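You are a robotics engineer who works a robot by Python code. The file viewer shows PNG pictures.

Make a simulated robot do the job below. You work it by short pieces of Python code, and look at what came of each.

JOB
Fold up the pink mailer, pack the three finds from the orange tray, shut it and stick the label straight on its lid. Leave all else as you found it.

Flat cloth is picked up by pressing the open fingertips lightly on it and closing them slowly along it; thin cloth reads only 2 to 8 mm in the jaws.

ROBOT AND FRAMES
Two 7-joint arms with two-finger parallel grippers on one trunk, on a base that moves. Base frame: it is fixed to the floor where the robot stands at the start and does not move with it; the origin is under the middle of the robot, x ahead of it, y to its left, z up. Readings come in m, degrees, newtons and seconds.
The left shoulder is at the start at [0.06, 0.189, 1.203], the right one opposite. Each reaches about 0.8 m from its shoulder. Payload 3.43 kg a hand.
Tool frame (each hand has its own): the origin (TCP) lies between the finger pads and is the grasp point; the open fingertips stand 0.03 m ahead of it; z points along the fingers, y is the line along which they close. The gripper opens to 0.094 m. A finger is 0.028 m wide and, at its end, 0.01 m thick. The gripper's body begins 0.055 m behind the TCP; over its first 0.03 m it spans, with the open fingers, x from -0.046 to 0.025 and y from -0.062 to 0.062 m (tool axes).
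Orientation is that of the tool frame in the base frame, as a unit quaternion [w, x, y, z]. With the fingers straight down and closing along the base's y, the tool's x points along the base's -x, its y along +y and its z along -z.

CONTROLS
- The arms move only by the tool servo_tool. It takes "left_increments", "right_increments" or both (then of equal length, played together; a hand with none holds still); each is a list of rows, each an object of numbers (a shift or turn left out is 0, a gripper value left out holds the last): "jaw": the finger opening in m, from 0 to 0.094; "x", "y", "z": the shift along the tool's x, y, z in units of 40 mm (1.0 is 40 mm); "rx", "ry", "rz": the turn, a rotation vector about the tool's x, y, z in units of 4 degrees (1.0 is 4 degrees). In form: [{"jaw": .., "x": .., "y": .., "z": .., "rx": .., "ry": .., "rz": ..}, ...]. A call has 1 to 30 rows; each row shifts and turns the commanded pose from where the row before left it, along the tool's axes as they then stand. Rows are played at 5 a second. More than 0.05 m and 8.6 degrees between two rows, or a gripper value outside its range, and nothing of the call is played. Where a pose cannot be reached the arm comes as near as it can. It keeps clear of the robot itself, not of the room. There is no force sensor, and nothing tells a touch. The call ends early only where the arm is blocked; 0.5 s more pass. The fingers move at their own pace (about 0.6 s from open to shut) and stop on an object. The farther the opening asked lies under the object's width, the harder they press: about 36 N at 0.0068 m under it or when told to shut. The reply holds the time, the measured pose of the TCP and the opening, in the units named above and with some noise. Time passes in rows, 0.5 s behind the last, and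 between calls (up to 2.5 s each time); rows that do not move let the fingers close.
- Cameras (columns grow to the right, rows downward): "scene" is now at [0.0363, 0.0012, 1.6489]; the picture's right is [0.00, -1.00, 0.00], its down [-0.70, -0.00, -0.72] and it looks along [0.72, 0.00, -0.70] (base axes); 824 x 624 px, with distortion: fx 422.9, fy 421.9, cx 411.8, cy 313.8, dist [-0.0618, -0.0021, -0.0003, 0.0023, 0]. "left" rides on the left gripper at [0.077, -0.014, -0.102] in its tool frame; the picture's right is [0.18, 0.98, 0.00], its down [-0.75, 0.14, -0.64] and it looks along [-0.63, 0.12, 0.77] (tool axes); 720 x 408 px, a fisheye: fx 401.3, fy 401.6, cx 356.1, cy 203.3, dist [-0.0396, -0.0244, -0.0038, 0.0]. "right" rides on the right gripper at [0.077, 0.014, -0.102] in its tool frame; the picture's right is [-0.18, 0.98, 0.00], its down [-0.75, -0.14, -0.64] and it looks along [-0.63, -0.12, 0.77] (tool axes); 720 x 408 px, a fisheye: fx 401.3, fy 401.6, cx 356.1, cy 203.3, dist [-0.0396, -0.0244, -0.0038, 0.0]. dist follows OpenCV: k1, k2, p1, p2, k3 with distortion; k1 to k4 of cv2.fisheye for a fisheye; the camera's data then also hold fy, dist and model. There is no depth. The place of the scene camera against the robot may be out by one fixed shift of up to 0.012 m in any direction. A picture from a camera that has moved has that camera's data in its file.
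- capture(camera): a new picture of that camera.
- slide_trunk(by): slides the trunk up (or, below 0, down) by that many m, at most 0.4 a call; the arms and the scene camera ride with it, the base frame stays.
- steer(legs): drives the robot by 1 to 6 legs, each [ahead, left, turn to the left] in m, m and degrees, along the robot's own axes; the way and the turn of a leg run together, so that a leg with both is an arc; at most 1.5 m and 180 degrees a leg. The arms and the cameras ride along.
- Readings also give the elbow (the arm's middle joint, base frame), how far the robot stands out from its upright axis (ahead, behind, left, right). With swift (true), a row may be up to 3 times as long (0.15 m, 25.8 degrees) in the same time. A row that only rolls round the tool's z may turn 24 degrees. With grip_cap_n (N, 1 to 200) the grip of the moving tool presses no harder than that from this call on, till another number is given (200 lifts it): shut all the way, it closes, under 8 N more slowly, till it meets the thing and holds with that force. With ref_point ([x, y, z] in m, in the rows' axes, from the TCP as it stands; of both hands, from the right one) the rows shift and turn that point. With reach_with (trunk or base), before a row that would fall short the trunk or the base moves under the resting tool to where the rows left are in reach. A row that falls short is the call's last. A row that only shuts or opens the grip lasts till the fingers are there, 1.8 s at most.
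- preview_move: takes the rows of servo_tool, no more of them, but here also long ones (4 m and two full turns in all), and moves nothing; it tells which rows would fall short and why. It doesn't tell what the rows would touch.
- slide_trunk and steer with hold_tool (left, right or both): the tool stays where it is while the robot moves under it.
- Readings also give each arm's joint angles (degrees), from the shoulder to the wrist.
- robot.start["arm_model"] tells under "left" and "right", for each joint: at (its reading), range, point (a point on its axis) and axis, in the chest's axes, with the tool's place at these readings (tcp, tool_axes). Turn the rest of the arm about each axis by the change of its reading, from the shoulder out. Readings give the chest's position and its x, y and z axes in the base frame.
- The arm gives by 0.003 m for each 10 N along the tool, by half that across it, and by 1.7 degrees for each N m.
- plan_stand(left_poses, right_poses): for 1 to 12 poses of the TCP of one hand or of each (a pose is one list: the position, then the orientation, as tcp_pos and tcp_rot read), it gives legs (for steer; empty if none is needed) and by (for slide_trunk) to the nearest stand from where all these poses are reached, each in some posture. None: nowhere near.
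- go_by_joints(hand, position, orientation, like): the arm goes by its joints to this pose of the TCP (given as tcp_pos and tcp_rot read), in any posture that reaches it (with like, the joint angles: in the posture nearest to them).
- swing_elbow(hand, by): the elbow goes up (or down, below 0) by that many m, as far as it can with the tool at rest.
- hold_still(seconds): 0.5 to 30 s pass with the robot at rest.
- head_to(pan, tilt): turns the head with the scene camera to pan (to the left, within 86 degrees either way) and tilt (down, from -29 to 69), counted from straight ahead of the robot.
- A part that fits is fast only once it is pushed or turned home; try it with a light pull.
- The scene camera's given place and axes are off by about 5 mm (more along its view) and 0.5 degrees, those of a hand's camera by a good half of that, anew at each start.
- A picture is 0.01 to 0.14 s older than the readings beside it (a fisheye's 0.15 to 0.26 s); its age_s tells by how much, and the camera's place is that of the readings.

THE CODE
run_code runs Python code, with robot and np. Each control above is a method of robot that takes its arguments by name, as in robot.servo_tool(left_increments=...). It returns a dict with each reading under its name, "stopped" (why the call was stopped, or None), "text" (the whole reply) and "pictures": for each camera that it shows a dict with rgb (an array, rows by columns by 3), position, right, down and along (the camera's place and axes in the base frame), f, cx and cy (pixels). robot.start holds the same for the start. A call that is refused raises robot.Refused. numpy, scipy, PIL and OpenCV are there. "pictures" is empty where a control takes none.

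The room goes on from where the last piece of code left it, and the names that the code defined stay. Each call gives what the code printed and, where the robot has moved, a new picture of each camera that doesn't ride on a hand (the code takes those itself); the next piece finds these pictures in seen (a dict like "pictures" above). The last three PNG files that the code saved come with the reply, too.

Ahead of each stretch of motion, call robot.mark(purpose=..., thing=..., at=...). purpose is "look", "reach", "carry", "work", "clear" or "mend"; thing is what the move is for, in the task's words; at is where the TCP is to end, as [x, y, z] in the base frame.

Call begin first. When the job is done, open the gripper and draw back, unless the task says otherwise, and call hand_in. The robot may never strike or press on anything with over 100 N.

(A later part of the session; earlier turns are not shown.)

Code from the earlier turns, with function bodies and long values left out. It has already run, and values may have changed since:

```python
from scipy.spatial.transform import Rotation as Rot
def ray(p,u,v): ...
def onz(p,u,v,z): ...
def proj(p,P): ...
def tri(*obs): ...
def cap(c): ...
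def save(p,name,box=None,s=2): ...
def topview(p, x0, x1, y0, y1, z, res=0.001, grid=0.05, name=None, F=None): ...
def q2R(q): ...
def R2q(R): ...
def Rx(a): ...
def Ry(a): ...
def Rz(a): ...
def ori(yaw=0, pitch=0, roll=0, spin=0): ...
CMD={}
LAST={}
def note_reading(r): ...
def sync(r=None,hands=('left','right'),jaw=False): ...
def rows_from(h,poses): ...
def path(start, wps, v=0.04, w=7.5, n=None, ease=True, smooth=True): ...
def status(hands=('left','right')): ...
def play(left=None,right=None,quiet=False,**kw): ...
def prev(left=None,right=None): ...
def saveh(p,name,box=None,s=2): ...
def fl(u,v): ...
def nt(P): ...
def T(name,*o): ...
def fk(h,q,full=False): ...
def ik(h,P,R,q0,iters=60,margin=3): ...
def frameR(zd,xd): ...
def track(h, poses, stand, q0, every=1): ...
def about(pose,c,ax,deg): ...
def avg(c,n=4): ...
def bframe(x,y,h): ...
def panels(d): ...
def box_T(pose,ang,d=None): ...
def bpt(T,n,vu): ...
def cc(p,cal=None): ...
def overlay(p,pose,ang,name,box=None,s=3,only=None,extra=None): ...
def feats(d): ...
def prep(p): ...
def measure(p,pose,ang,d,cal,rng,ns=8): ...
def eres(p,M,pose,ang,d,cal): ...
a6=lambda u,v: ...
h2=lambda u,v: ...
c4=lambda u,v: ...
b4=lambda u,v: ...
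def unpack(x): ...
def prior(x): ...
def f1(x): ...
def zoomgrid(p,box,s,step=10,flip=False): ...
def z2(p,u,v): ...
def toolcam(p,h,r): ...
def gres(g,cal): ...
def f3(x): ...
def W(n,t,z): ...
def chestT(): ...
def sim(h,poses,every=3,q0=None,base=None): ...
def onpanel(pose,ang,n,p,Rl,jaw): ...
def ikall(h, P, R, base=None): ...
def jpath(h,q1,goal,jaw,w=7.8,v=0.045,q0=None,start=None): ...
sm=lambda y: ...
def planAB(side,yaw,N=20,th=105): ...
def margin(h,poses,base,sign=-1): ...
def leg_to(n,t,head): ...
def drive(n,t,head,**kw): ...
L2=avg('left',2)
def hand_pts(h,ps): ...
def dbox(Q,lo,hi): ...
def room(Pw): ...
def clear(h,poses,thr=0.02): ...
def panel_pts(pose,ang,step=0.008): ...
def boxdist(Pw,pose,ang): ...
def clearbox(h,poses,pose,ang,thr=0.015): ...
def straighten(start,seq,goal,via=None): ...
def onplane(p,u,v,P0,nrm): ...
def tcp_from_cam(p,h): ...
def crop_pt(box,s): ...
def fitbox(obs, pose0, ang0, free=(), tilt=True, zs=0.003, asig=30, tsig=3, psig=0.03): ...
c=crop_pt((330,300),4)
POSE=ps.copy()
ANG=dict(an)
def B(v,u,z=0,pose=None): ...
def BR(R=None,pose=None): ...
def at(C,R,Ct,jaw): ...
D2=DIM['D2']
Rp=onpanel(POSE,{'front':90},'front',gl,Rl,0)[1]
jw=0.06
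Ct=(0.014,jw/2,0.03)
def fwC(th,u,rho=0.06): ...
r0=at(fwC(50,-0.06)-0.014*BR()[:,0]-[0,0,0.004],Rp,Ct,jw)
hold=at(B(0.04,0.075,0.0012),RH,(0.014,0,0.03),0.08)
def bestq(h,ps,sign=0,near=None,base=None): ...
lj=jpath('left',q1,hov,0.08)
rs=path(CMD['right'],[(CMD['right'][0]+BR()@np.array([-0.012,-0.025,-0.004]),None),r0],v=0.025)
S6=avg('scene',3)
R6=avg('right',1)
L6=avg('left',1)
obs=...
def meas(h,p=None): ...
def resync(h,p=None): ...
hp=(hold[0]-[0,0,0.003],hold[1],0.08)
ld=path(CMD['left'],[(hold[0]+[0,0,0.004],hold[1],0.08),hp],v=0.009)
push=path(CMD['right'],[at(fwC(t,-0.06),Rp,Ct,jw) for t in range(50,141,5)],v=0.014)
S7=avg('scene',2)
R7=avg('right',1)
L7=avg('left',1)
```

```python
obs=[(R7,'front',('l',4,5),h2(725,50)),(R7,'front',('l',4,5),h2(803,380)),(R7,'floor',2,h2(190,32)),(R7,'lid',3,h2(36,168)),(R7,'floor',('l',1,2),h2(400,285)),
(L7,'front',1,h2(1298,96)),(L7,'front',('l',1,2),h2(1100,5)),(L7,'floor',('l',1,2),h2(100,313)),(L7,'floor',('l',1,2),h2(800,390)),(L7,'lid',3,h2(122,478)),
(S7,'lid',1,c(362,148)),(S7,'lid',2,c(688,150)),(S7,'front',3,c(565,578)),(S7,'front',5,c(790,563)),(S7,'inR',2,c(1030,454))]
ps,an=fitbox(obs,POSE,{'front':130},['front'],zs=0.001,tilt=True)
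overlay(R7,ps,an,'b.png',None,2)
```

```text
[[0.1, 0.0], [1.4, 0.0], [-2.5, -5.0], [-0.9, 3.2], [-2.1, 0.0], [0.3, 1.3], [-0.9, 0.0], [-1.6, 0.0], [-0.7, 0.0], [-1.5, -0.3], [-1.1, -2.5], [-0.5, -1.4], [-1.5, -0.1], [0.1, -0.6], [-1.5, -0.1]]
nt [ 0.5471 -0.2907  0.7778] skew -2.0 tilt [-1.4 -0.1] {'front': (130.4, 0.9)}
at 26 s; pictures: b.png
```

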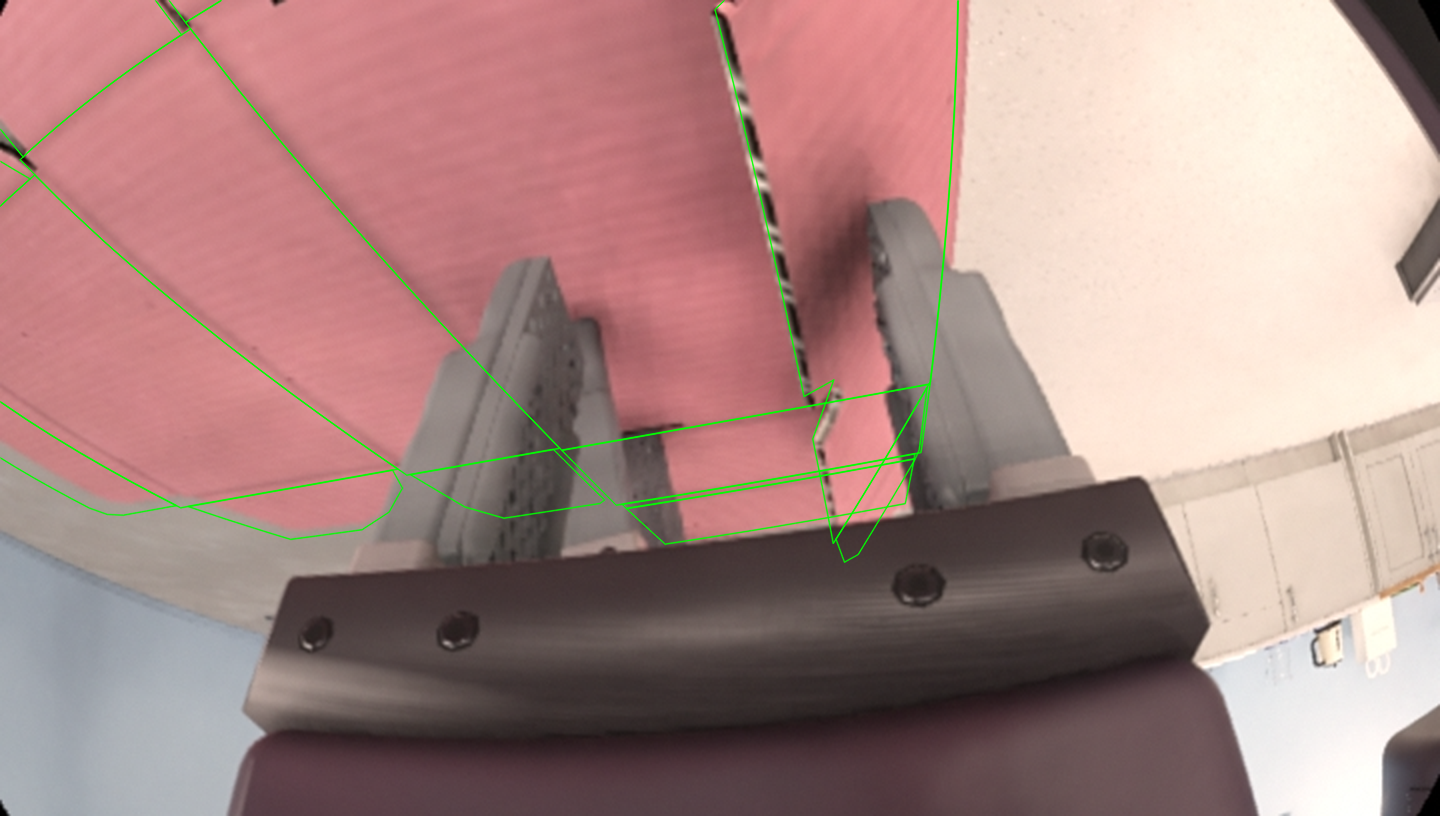

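```python
ps,an=fitbox(obs,POSE,{'front':130},['front'],zs=0.0003,tilt=False); POSE=ps.copy()
m=meas('right',R7); Cn=m[0]+m[1]@np.array(Ct); loc=BR().T@(Cn-B(-D2,0,0)); print('contact',loc,np.hypot(loc[0],loc[2]),180-np.degrees(np.arctan2(loc[2],loc[0])))
cr=B(-D2,0,0); axu=BR()[:,1]; Cc=CMD['right'][0]+CMD['right'][1]@np.array(Ct)
seq=[at(about((Cc,np.eye(3)),cr,axu,d)[0],CMD['right'][1],Ct,jw) for d in (4,9,14)]
robot.mark(purpose='work',thing='front wall of the pink mailer',at=[float(x) for x in seq[-1][0]])
r=play(right=seq); status(['left'])
S7=avg('scene',2); R7=avg('right',1); L7=avg('left',1)
print(meas('left',L7)[0],hold[0],meas('right',R7)[0]-CMD['right'][0])
overlay(S7,POSE,{'front':144},'a.png',(330,300,630,570),4); overlay(R7,POSE,{'front':144},'b.png',None,2); overlay(L7,POSE,{'front':144},'c.png',None,2)
```

```text
[[1.9, 0.0], [1.3, 0.0], [-4.7, -8.2], [-1.1, -1.1], [-2.7, 0.0], [4.0, 2.8], [-1.0, 0.0], [-1.9, 0.0], [-2.0, 0.0], [-2.2, -3.1], [-0.8, -0.9], [-0.4, 0.1], [0.0, -0.8], [1.8, -1.5], [-0.7, -0.3]]
nt [ 0.5463 -0.2932  0.78  ] skew -1.7 tilt [-0. -0.] {'front': (129.3, 0.6)}
contact [ 0.0317 -0.0574  0.0415] 0.052239214382709724 127.40486045984345
t 26.6 rows 3
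right pos [ 0.6338 -0.1004  0.8486] err mm [-1.8 -1.   4. ] rot err [-0.1  0.8 -0.1] jaw 0.0606 q [10.3, 70.8, 3.1, 83.4, -133.8, -35.7, 42.7]
left pos [0.6299 0.0432 0.8154] err mm [-0.9  0.1  5.5] rot err [ 0.1 -0.3 -0.4] jaw 0.08 q [-26.7, 87.0, -1.2, 51.3, -5.3, 35.2, 26.8]
[0.6308 0.0433 0.8133] [0.6308 0.0431 0.8129] [-0.0035 -0.      0.0017]
at 27 s; pictures: scene, a.png, b.png, c.png
```

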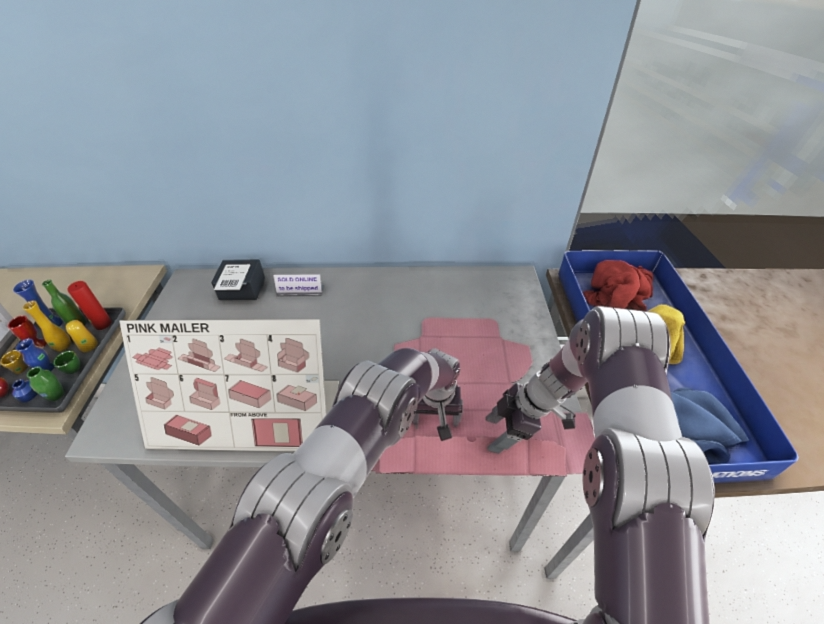

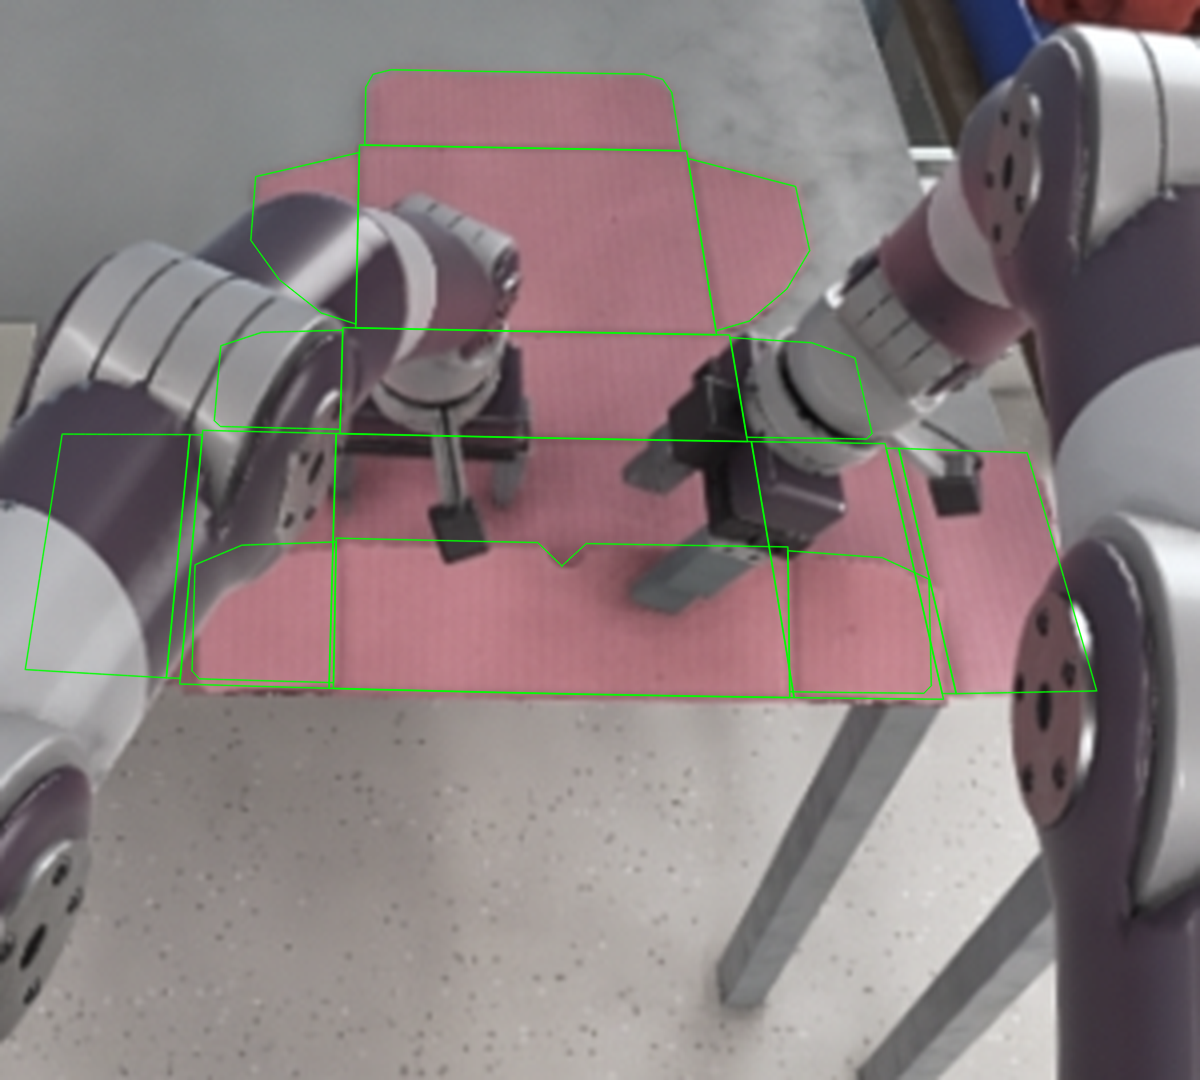

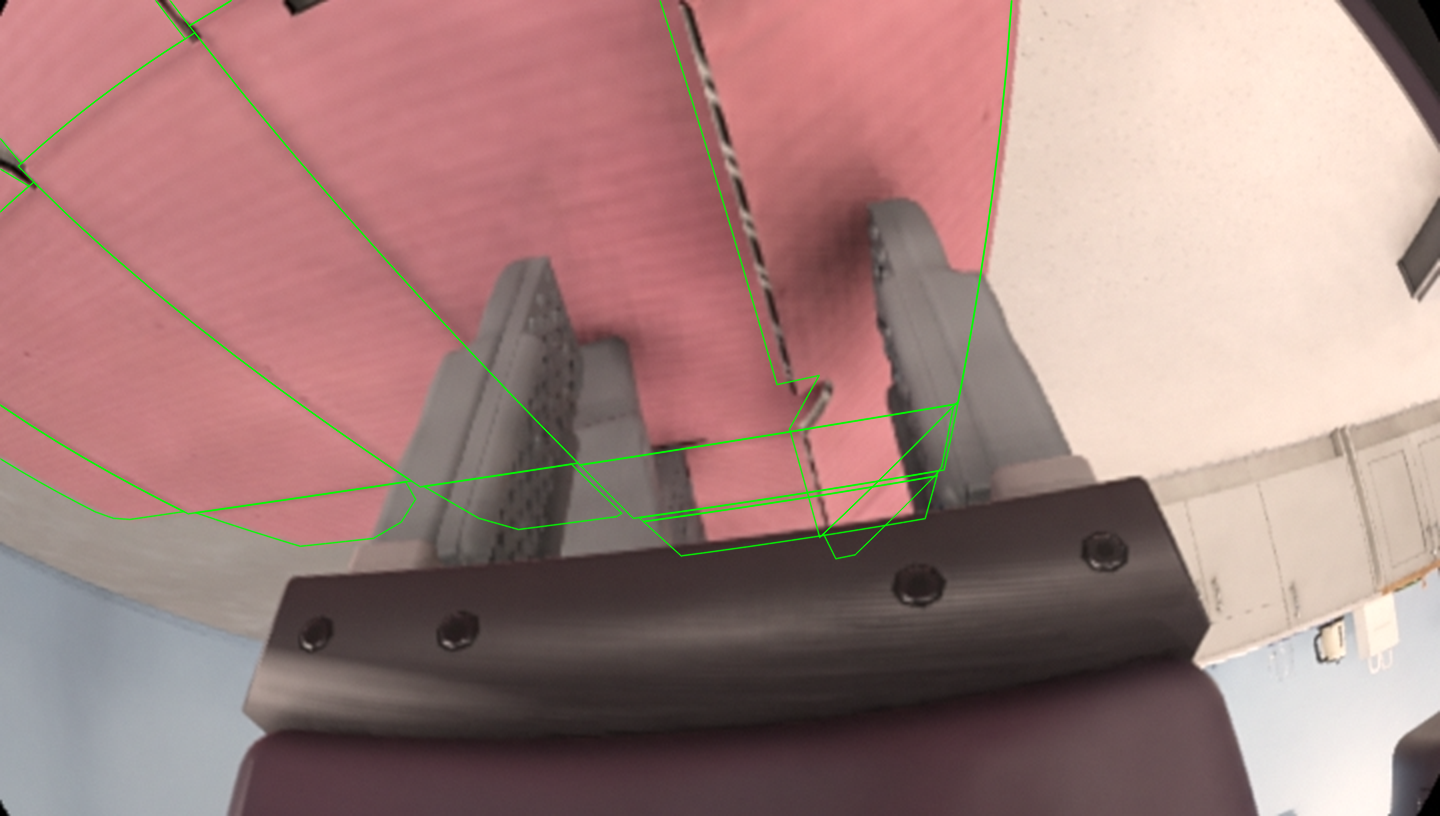

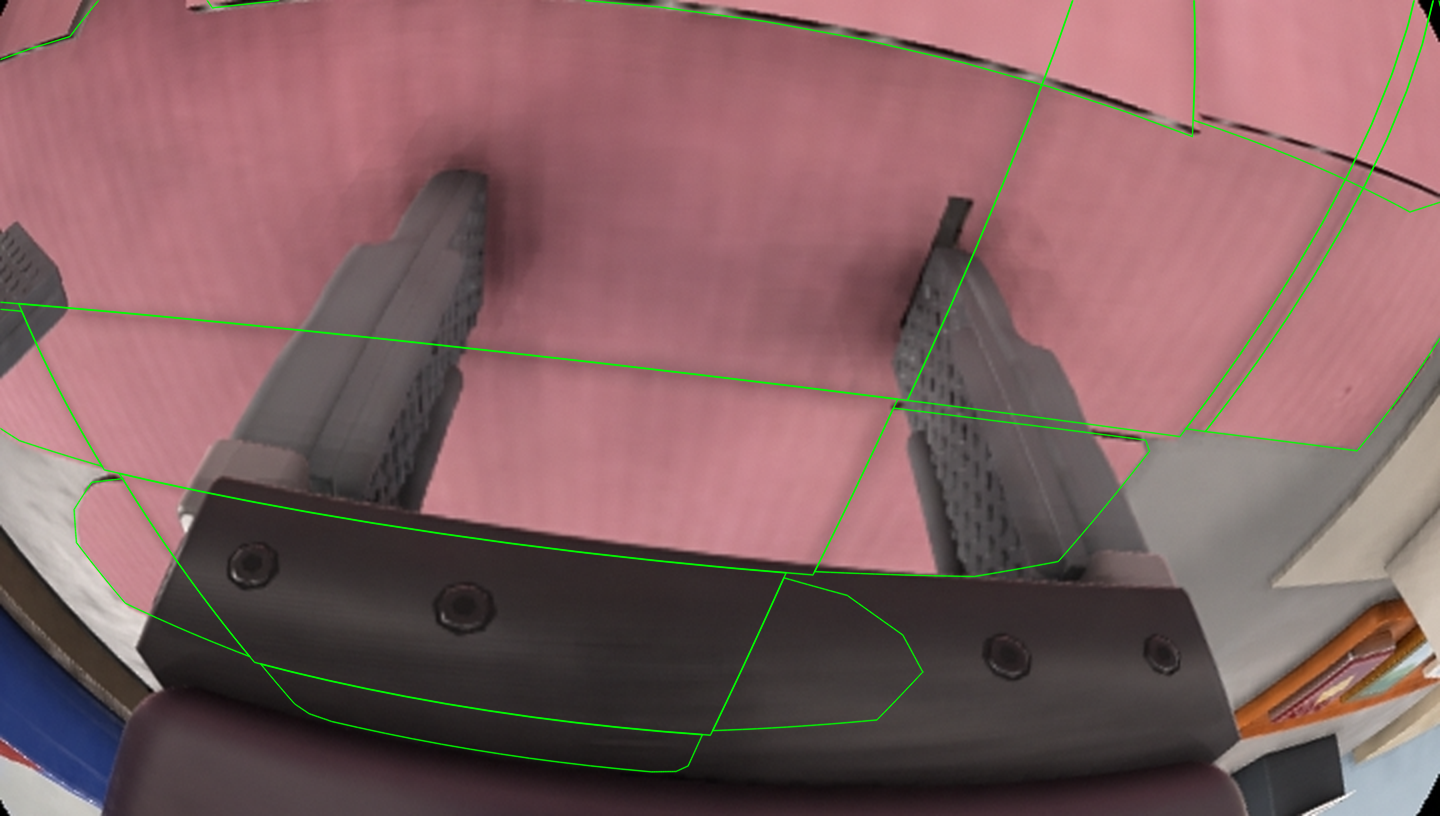

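```python
Rp=CMD['right'][1]
back=path(CMD['right'],[at(fwC(t,-0.058,0.053),Rp,Ct,jw) for t in range(135,89,-5)]+[at(B(-D2-0.045,-0.058,0.052),Rp,Ct,jw)],v=0.02)
robot.mark(purpose='work',thing='front wall of the pink mailer',at=[float(x) for x in back[-1][0]])
r=play(right=back); status(['left'])
S8=avg('scene',2); R8=avg('right',1); L8=avg('left',1)
print(meas('left',L8)[0],hold[0],meas('right',R8)[0]-CMD['right'][0])
overlay(S8,POSE,{'front':80},'a.png',(330,300,630,570),4); overlay(R8,POSE,{'front':80},'b.png',None,2)
```

```text
t 29.2 rows 6
right pos [ 0.5522 -0.1355  0.863 ] err mm [-1.8 -2.8 -2.1] rot err [ 0.2 -0.3 -0.3] jaw 0.0599 q [12.4, 55.1, 16.6, 101.7, -111.0, -26.7, 13.9]
left pos [0.6303 0.0433 0.8152] err mm [-0.5  0.2  5.3] rot err [-0.2 -0.1 -0.3] jaw 0.08 q [-26.7, 86.8, -1.2, 51.5, -5.1, 35.4, 26.7]
[0.6308 0.0432 0.8138] [0.6308 0.0431 0.8129] [-0.0021 -0.0011 -0.0018]
at 29 s; pictures: scene, a.png, b.png
```

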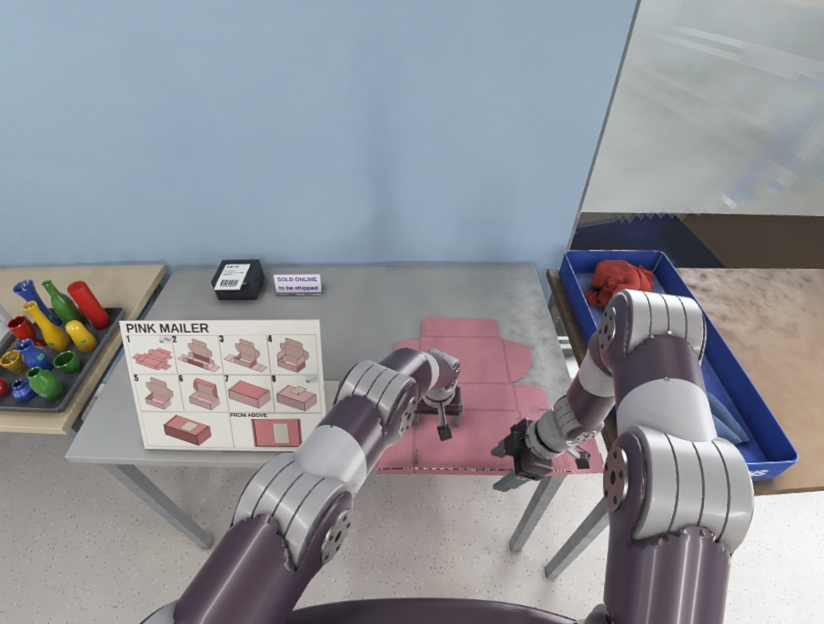

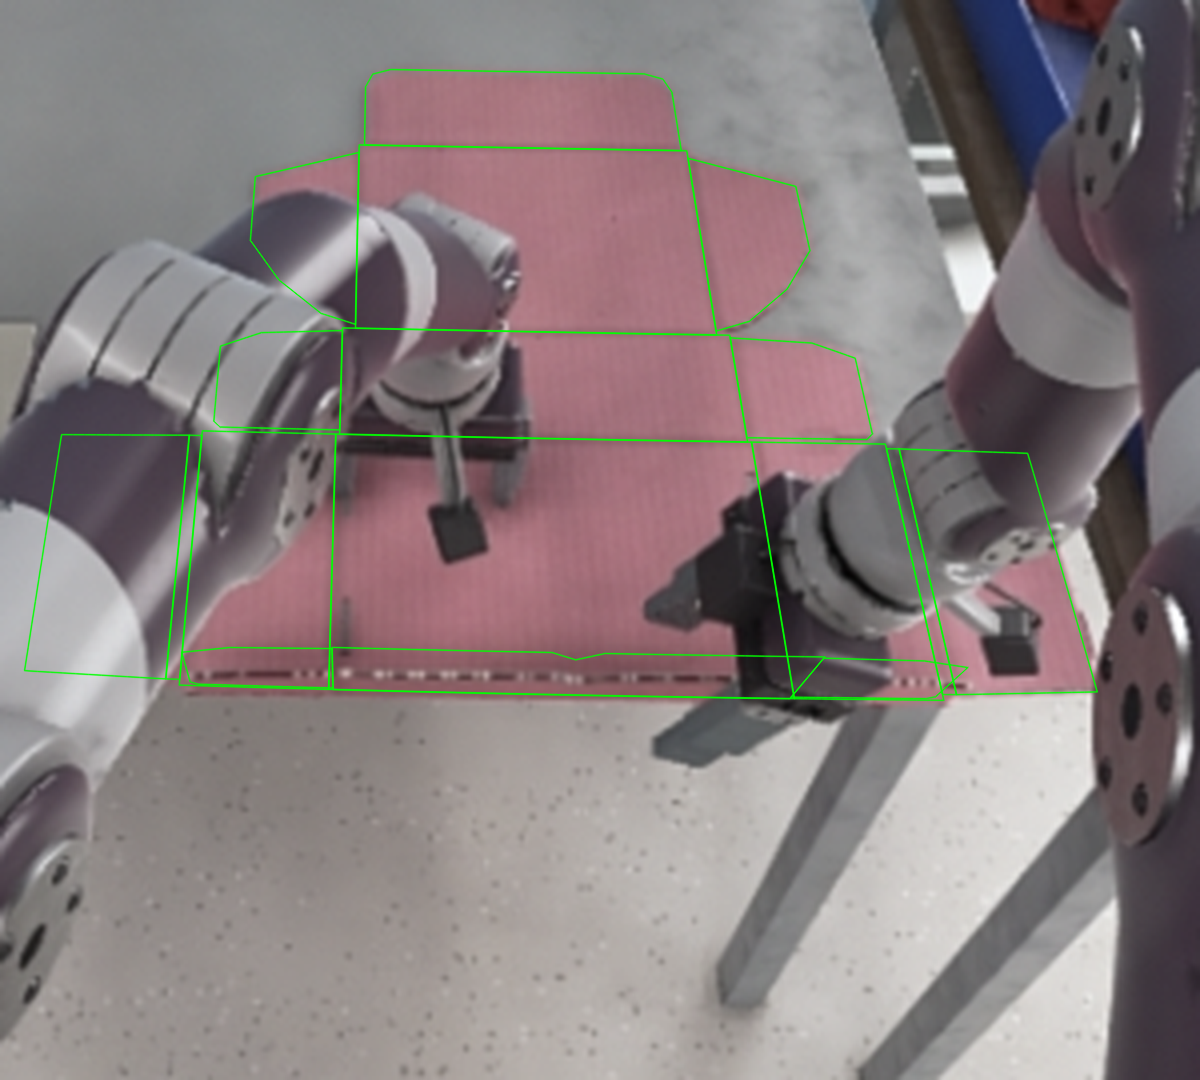

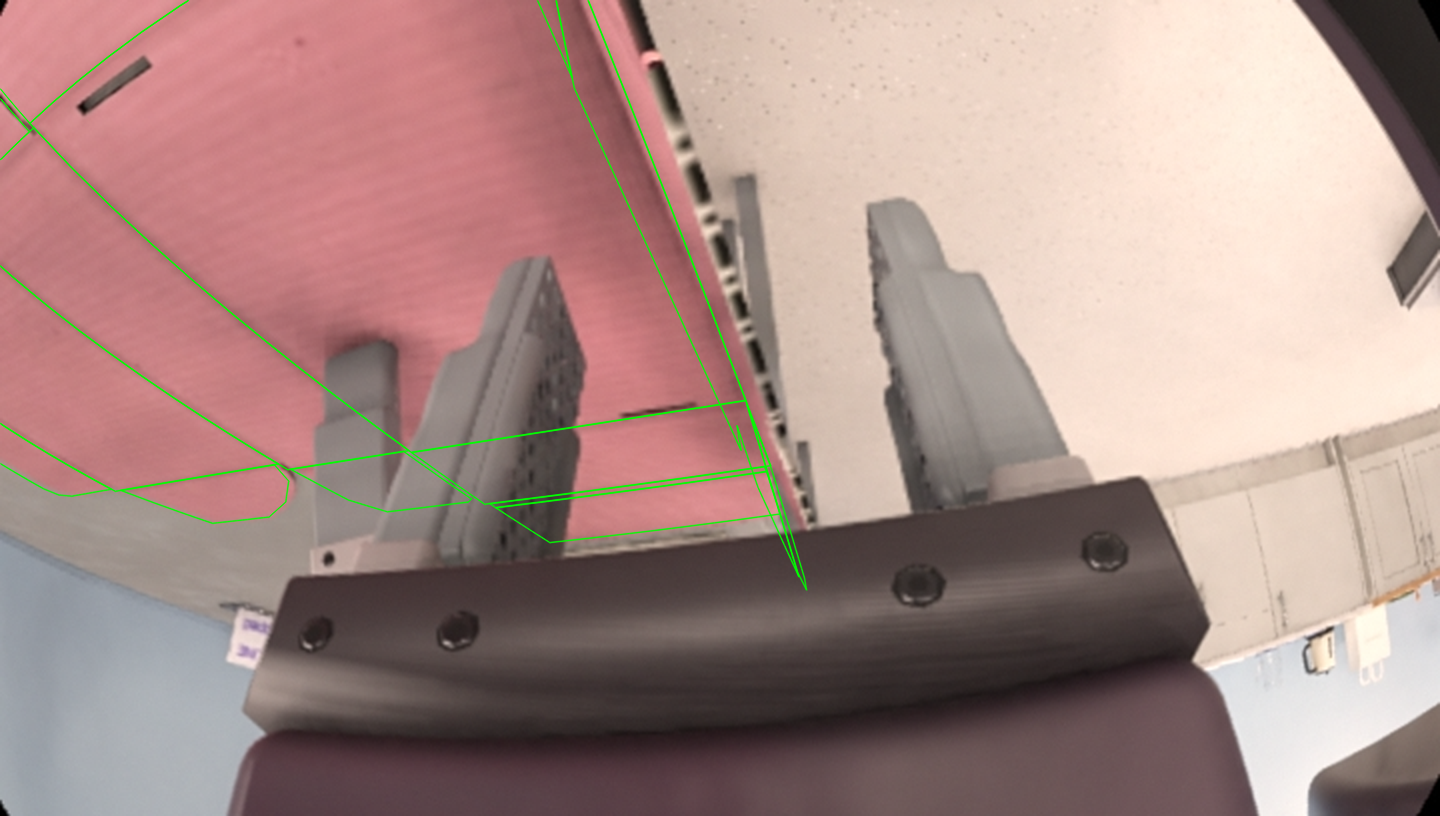

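```python
obs=[(R8,'front',('l',4,5),h2(662,80)),(R8,'front',('l',4,5),h2(742,320)),(R8,'front',('l',1,2),h2(792,480)),(S8,'front',('l',4,5),c(680,678)),(S8,'front',('l',1,2),c(400,675))]
_=fitbox(obs,POSE,{'front':70},['front'],zs=0.0001,tilt=False,psig=0.0002)
save(S8,'a.png',(115,315,335,455),7); saveh(L2,'b.png',(90,160,460,408),4)
```

```text
[[0.0, 0.0], [-0.0, 0.0], [-0.5, 0.0], [1.0, 0.0], [1.8, 0.0]]
nt [ 0.5463 -0.2932  0.78  ] skew -1.8 tilt [-0. -0.] {'front': (73.4, 0.3)}
at 29 s; pictures: a.png, b.png
```

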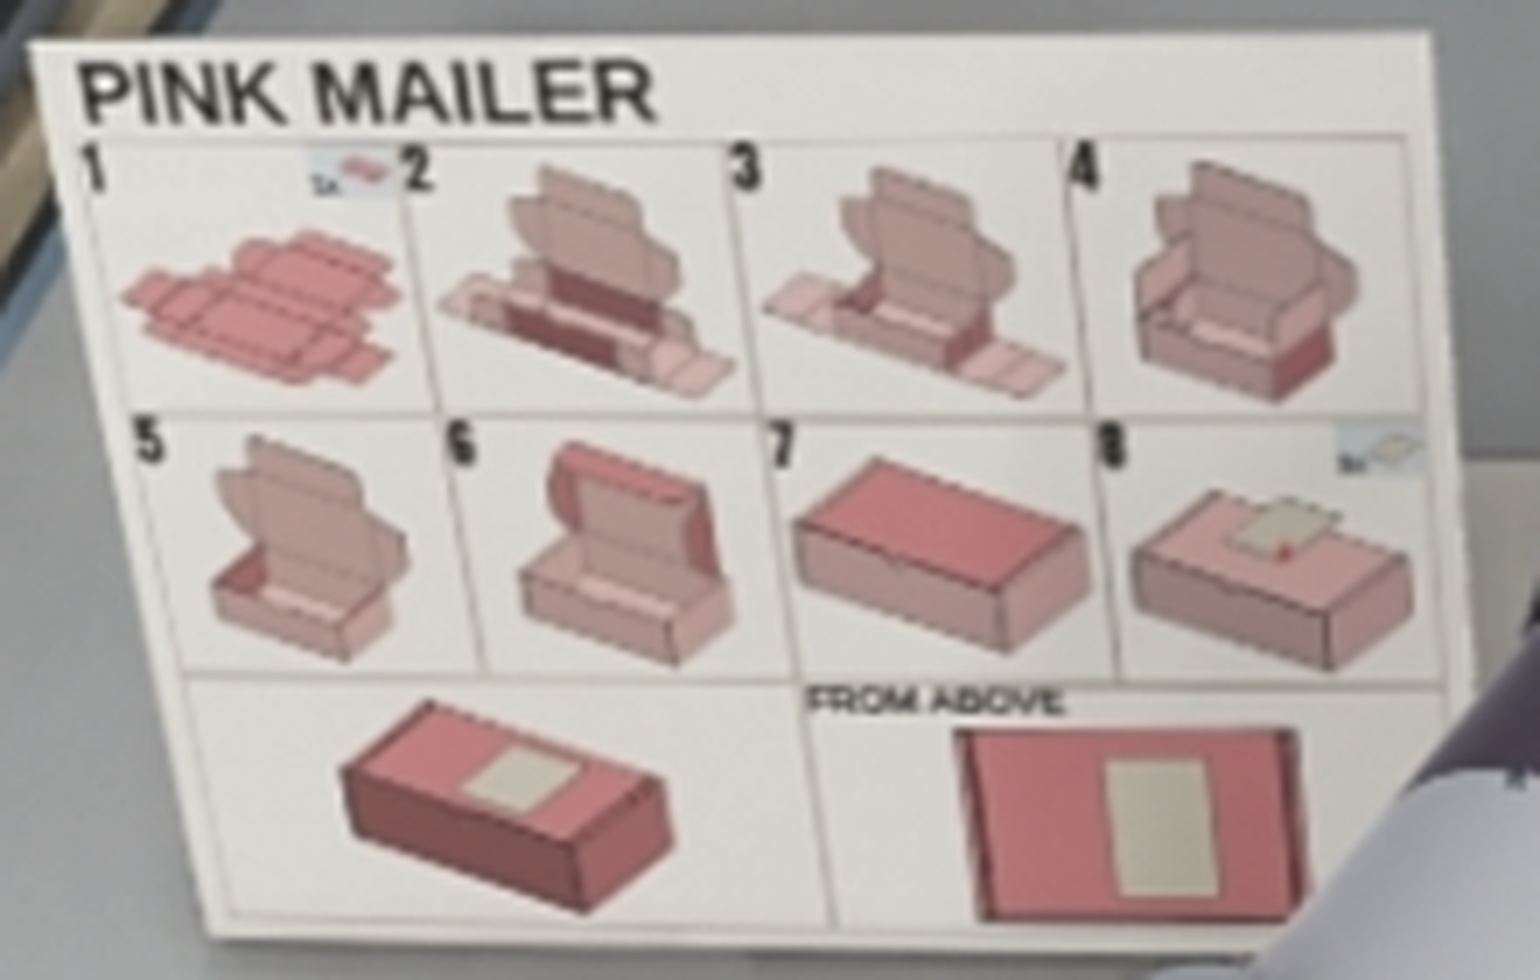

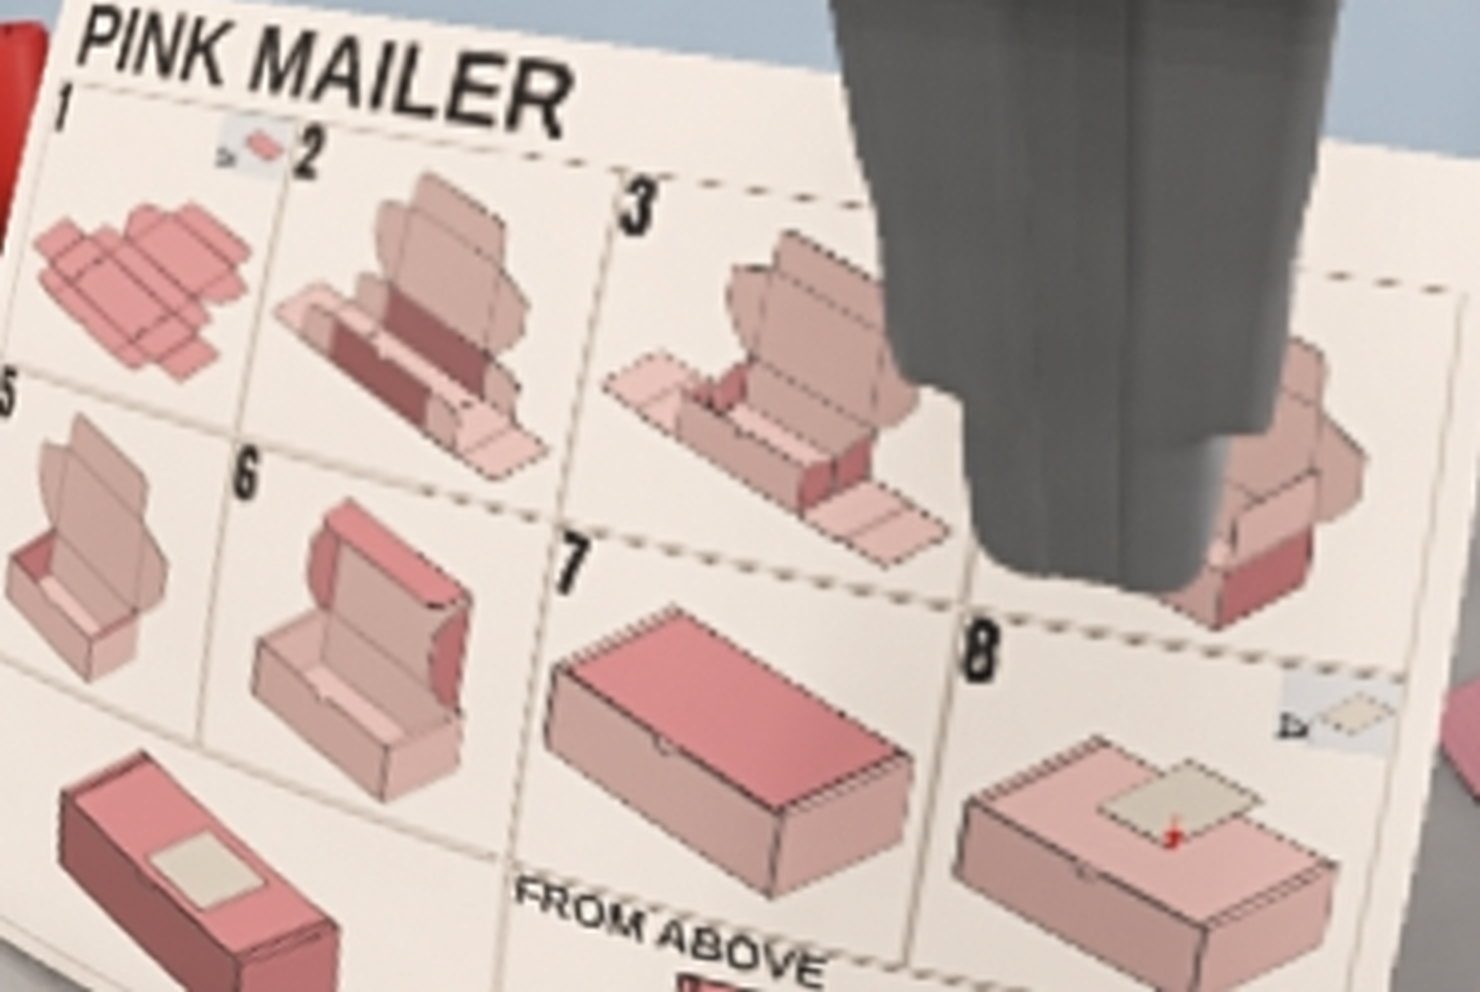

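```python
resync('right',R8)
def fwC(th,u,rho=0.06):
    t=np.radians(th)
    if th<90: return B(-D2-0.079*np.cos(t)-0.0022,u,0.079*np.sin(t)-(0.079-rho))
    return B(-D2-rho*np.cos(t)-0.002*np.sin(t),u,rho*np.sin(t)-0.002*np.cos(t))
push=path(CMD['right'],[at(fwC(t,-0.058,0.064),Rp,Ct,jw) for t in range(75,166,5)],v=0.016)
lp=[(CMD['left'][0]-[0,0,0.002],CMD['left'][1],0.08)]
robot.mark(purpose='work',thing='front wall of the pink mailer',at=[float(x) for x in push[-1][0]])
r=play(left=lp,right=push)
R7=avg('right',1); L7=avg('left',1)
print(meas('left',L7)[0],hold[0],meas('right',R7)[0]-CMD['right'][0])
overlay(R7,POSE,{'front':163},'b.png',None,2); overlay(L7,POSE,{'front':163},'c.png',None,2)
```

```text
t 31.7 rows 10
left pos [0.6295 0.0424 0.815 ] err mm [-1.3 -0.7  7.1] rot err [-0.1 -0.5 -0.4] jaw 0.0799 q [-26.7, 87.5, -1.3, 50.7, -5.3, 35.5, 26.7]
right pos [ 0.6509 -0.0917  0.8455] err mm [-1.2  0.  13.9] rot err [-0.6  1.7 -0.2] jaw 0.061 q [9.8, 75.3, 0.5, 76.5, -139.1, -39.9, 49.9]
[0.6292 0.0417 0.8133] [0.6308 0.0431 0.8129] [0.0001 0.0018 0.008 ]
at 32 s; pictures: scene, b.png, c.png
```

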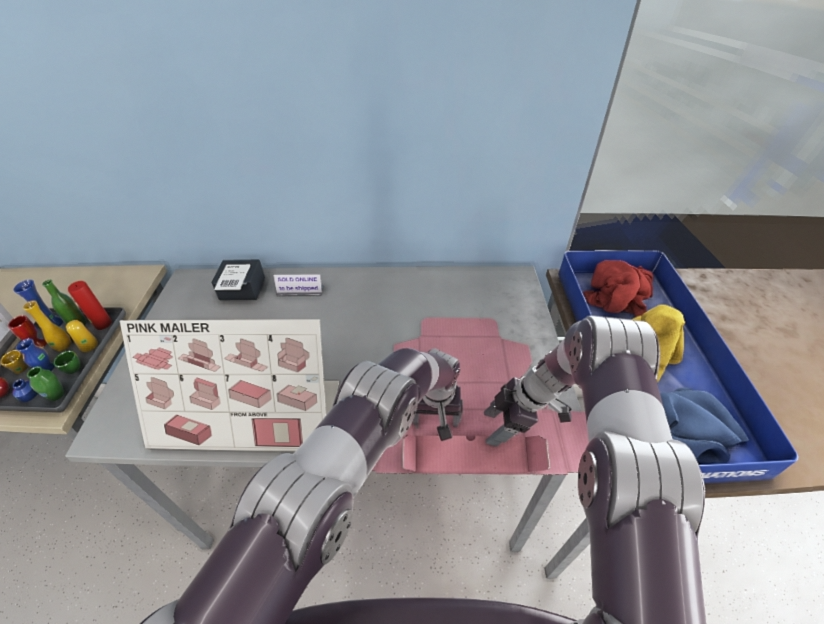

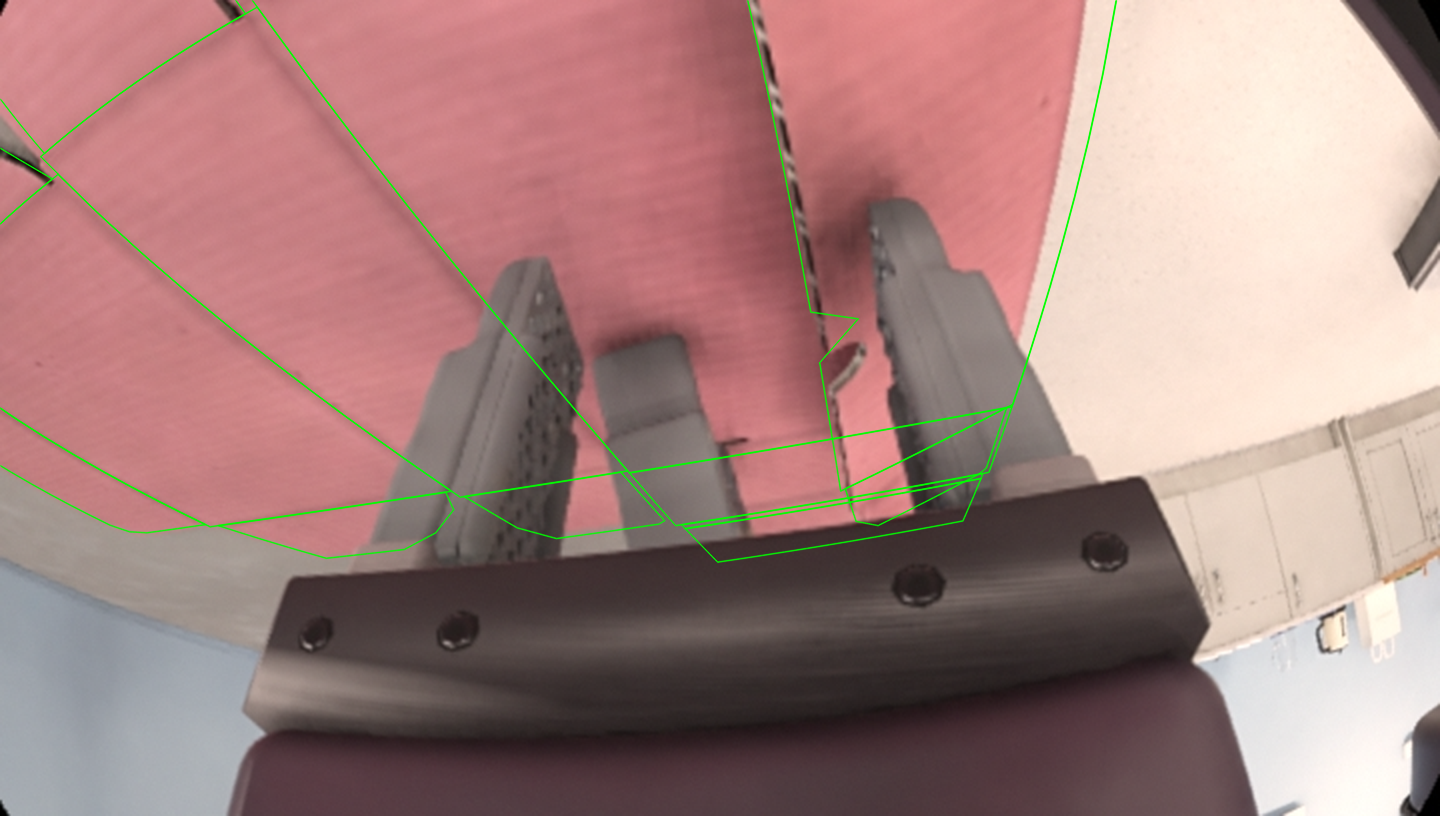

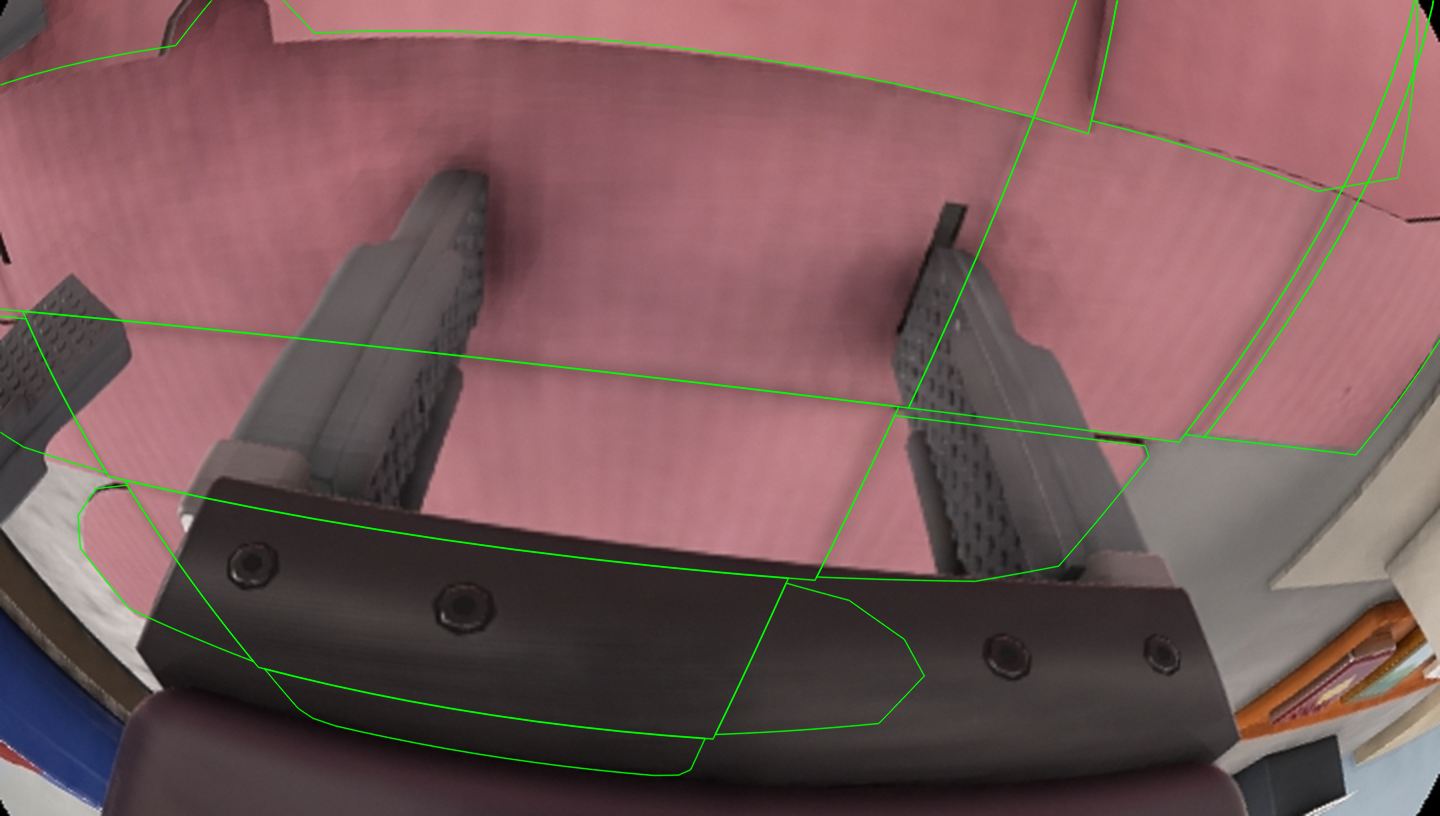

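```python
S7=avg('scene',2); overlay(S7,POSE,{'front':160},'a.png',(360,380,600,500),6); save(seen['scene'],'b.png',(360,380,600,500),6)
print(meas('right')[0]-CMD['right'][0])
```

```text
[-0.0009  0.0008  0.0059]
at 32 s; pictures: a.png, b.png
```

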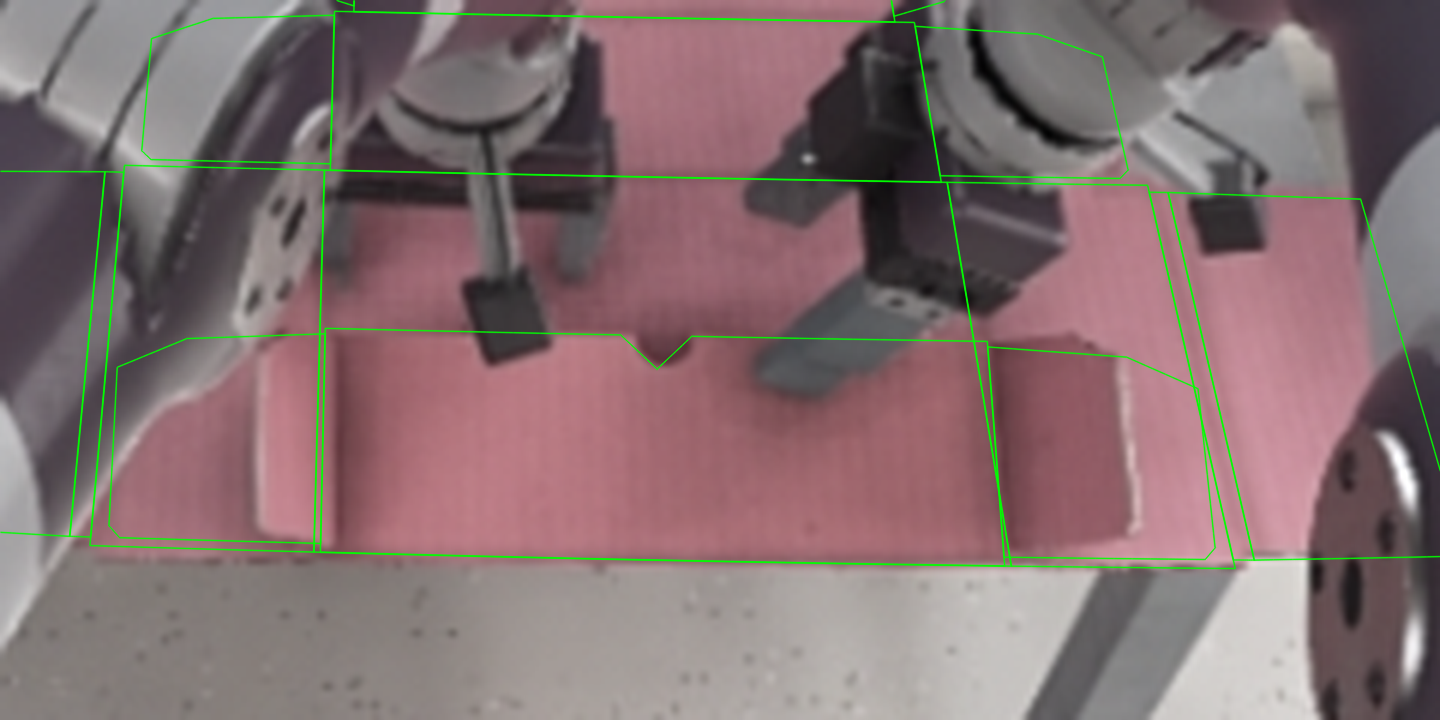

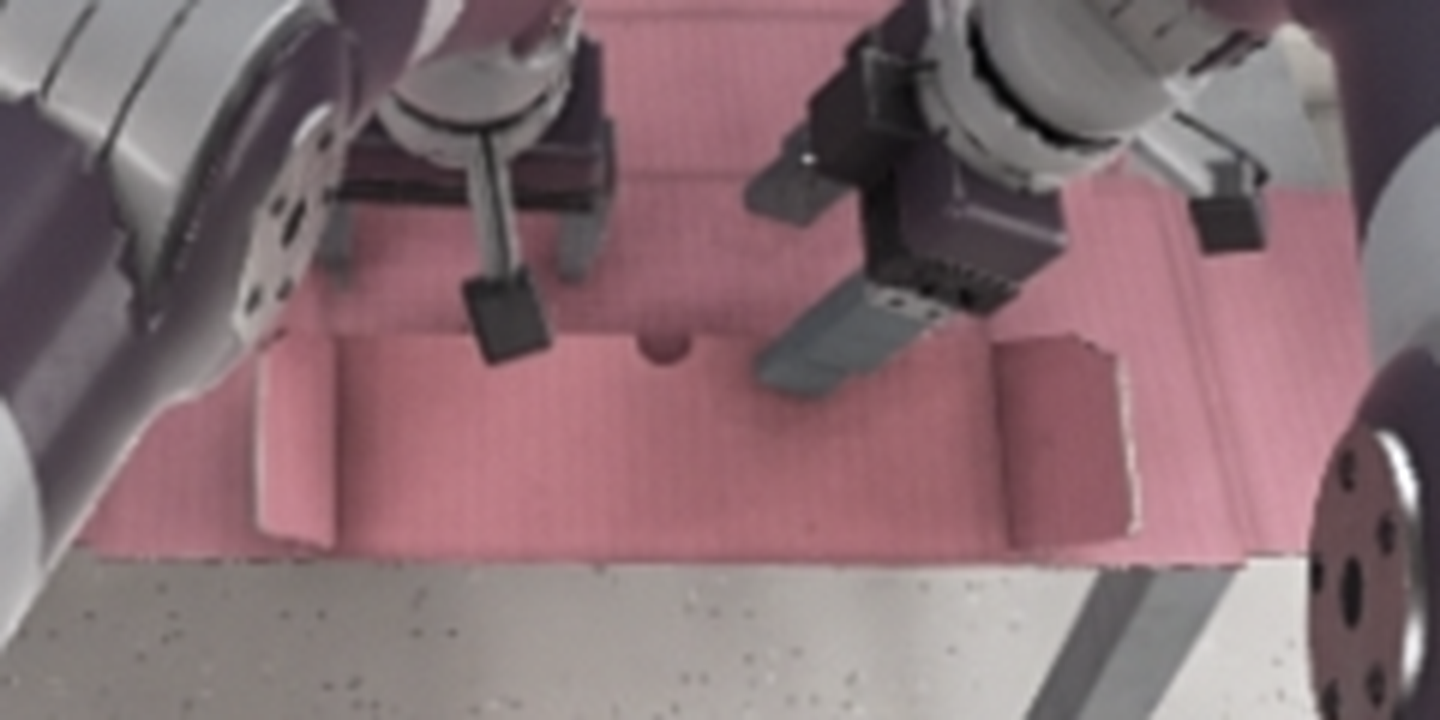

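```python
back=path(CMD['right'],[at(fwC(t,-0.058,0.064),Rp,Ct,jw) for t in range(155,89,-5)]+[at(B(-D2-0.035,-0.058,0.064),Rp,Ct,jw)],v=0.02)
robot.mark(purpose='clear',thing='front wall of the pink mailer',at=[float(x) for x in back[-1][0]])
r=play(right=back); status(['left'])
S8=avg('scene',2); R8=avg('right',1); L8=avg('left',1)
print(meas('left',L8)[0],hold[0],meas('right',R8)[0]-CMD['right'][0])
overlay(S8,POSE,{'front':85},'a.png',(360,380,620,520),5); overlay(R8,POSE,{'front':85},'b.png',None,2)
```

```text
t 34.4 rows 7
right pos [ 0.5642 -0.1271  0.8777] err mm [0.9 1.8 0.6] rot err [ 0.2 -0.2 -0.1] jaw 0.0598 q [11.6, 54.6, 14.4, 101.2, -116.1, -27.9, 20.5]
left pos [0.63   0.0425 0.8149] err mm [-0.8 -0.6  7. ] rot err [-0.2  0.  -0.3] jaw 0.0799 q [-26.7, 87.0, -1.2, 51.3, -5.0, 35.7, 26.4]
[0.6293 0.0417 0.8132] [0.6308 0.0431 0.8129] [-0.0016  0.0024 -0.0001]
at 34 s; pictures: scene, a.png, b.png
```

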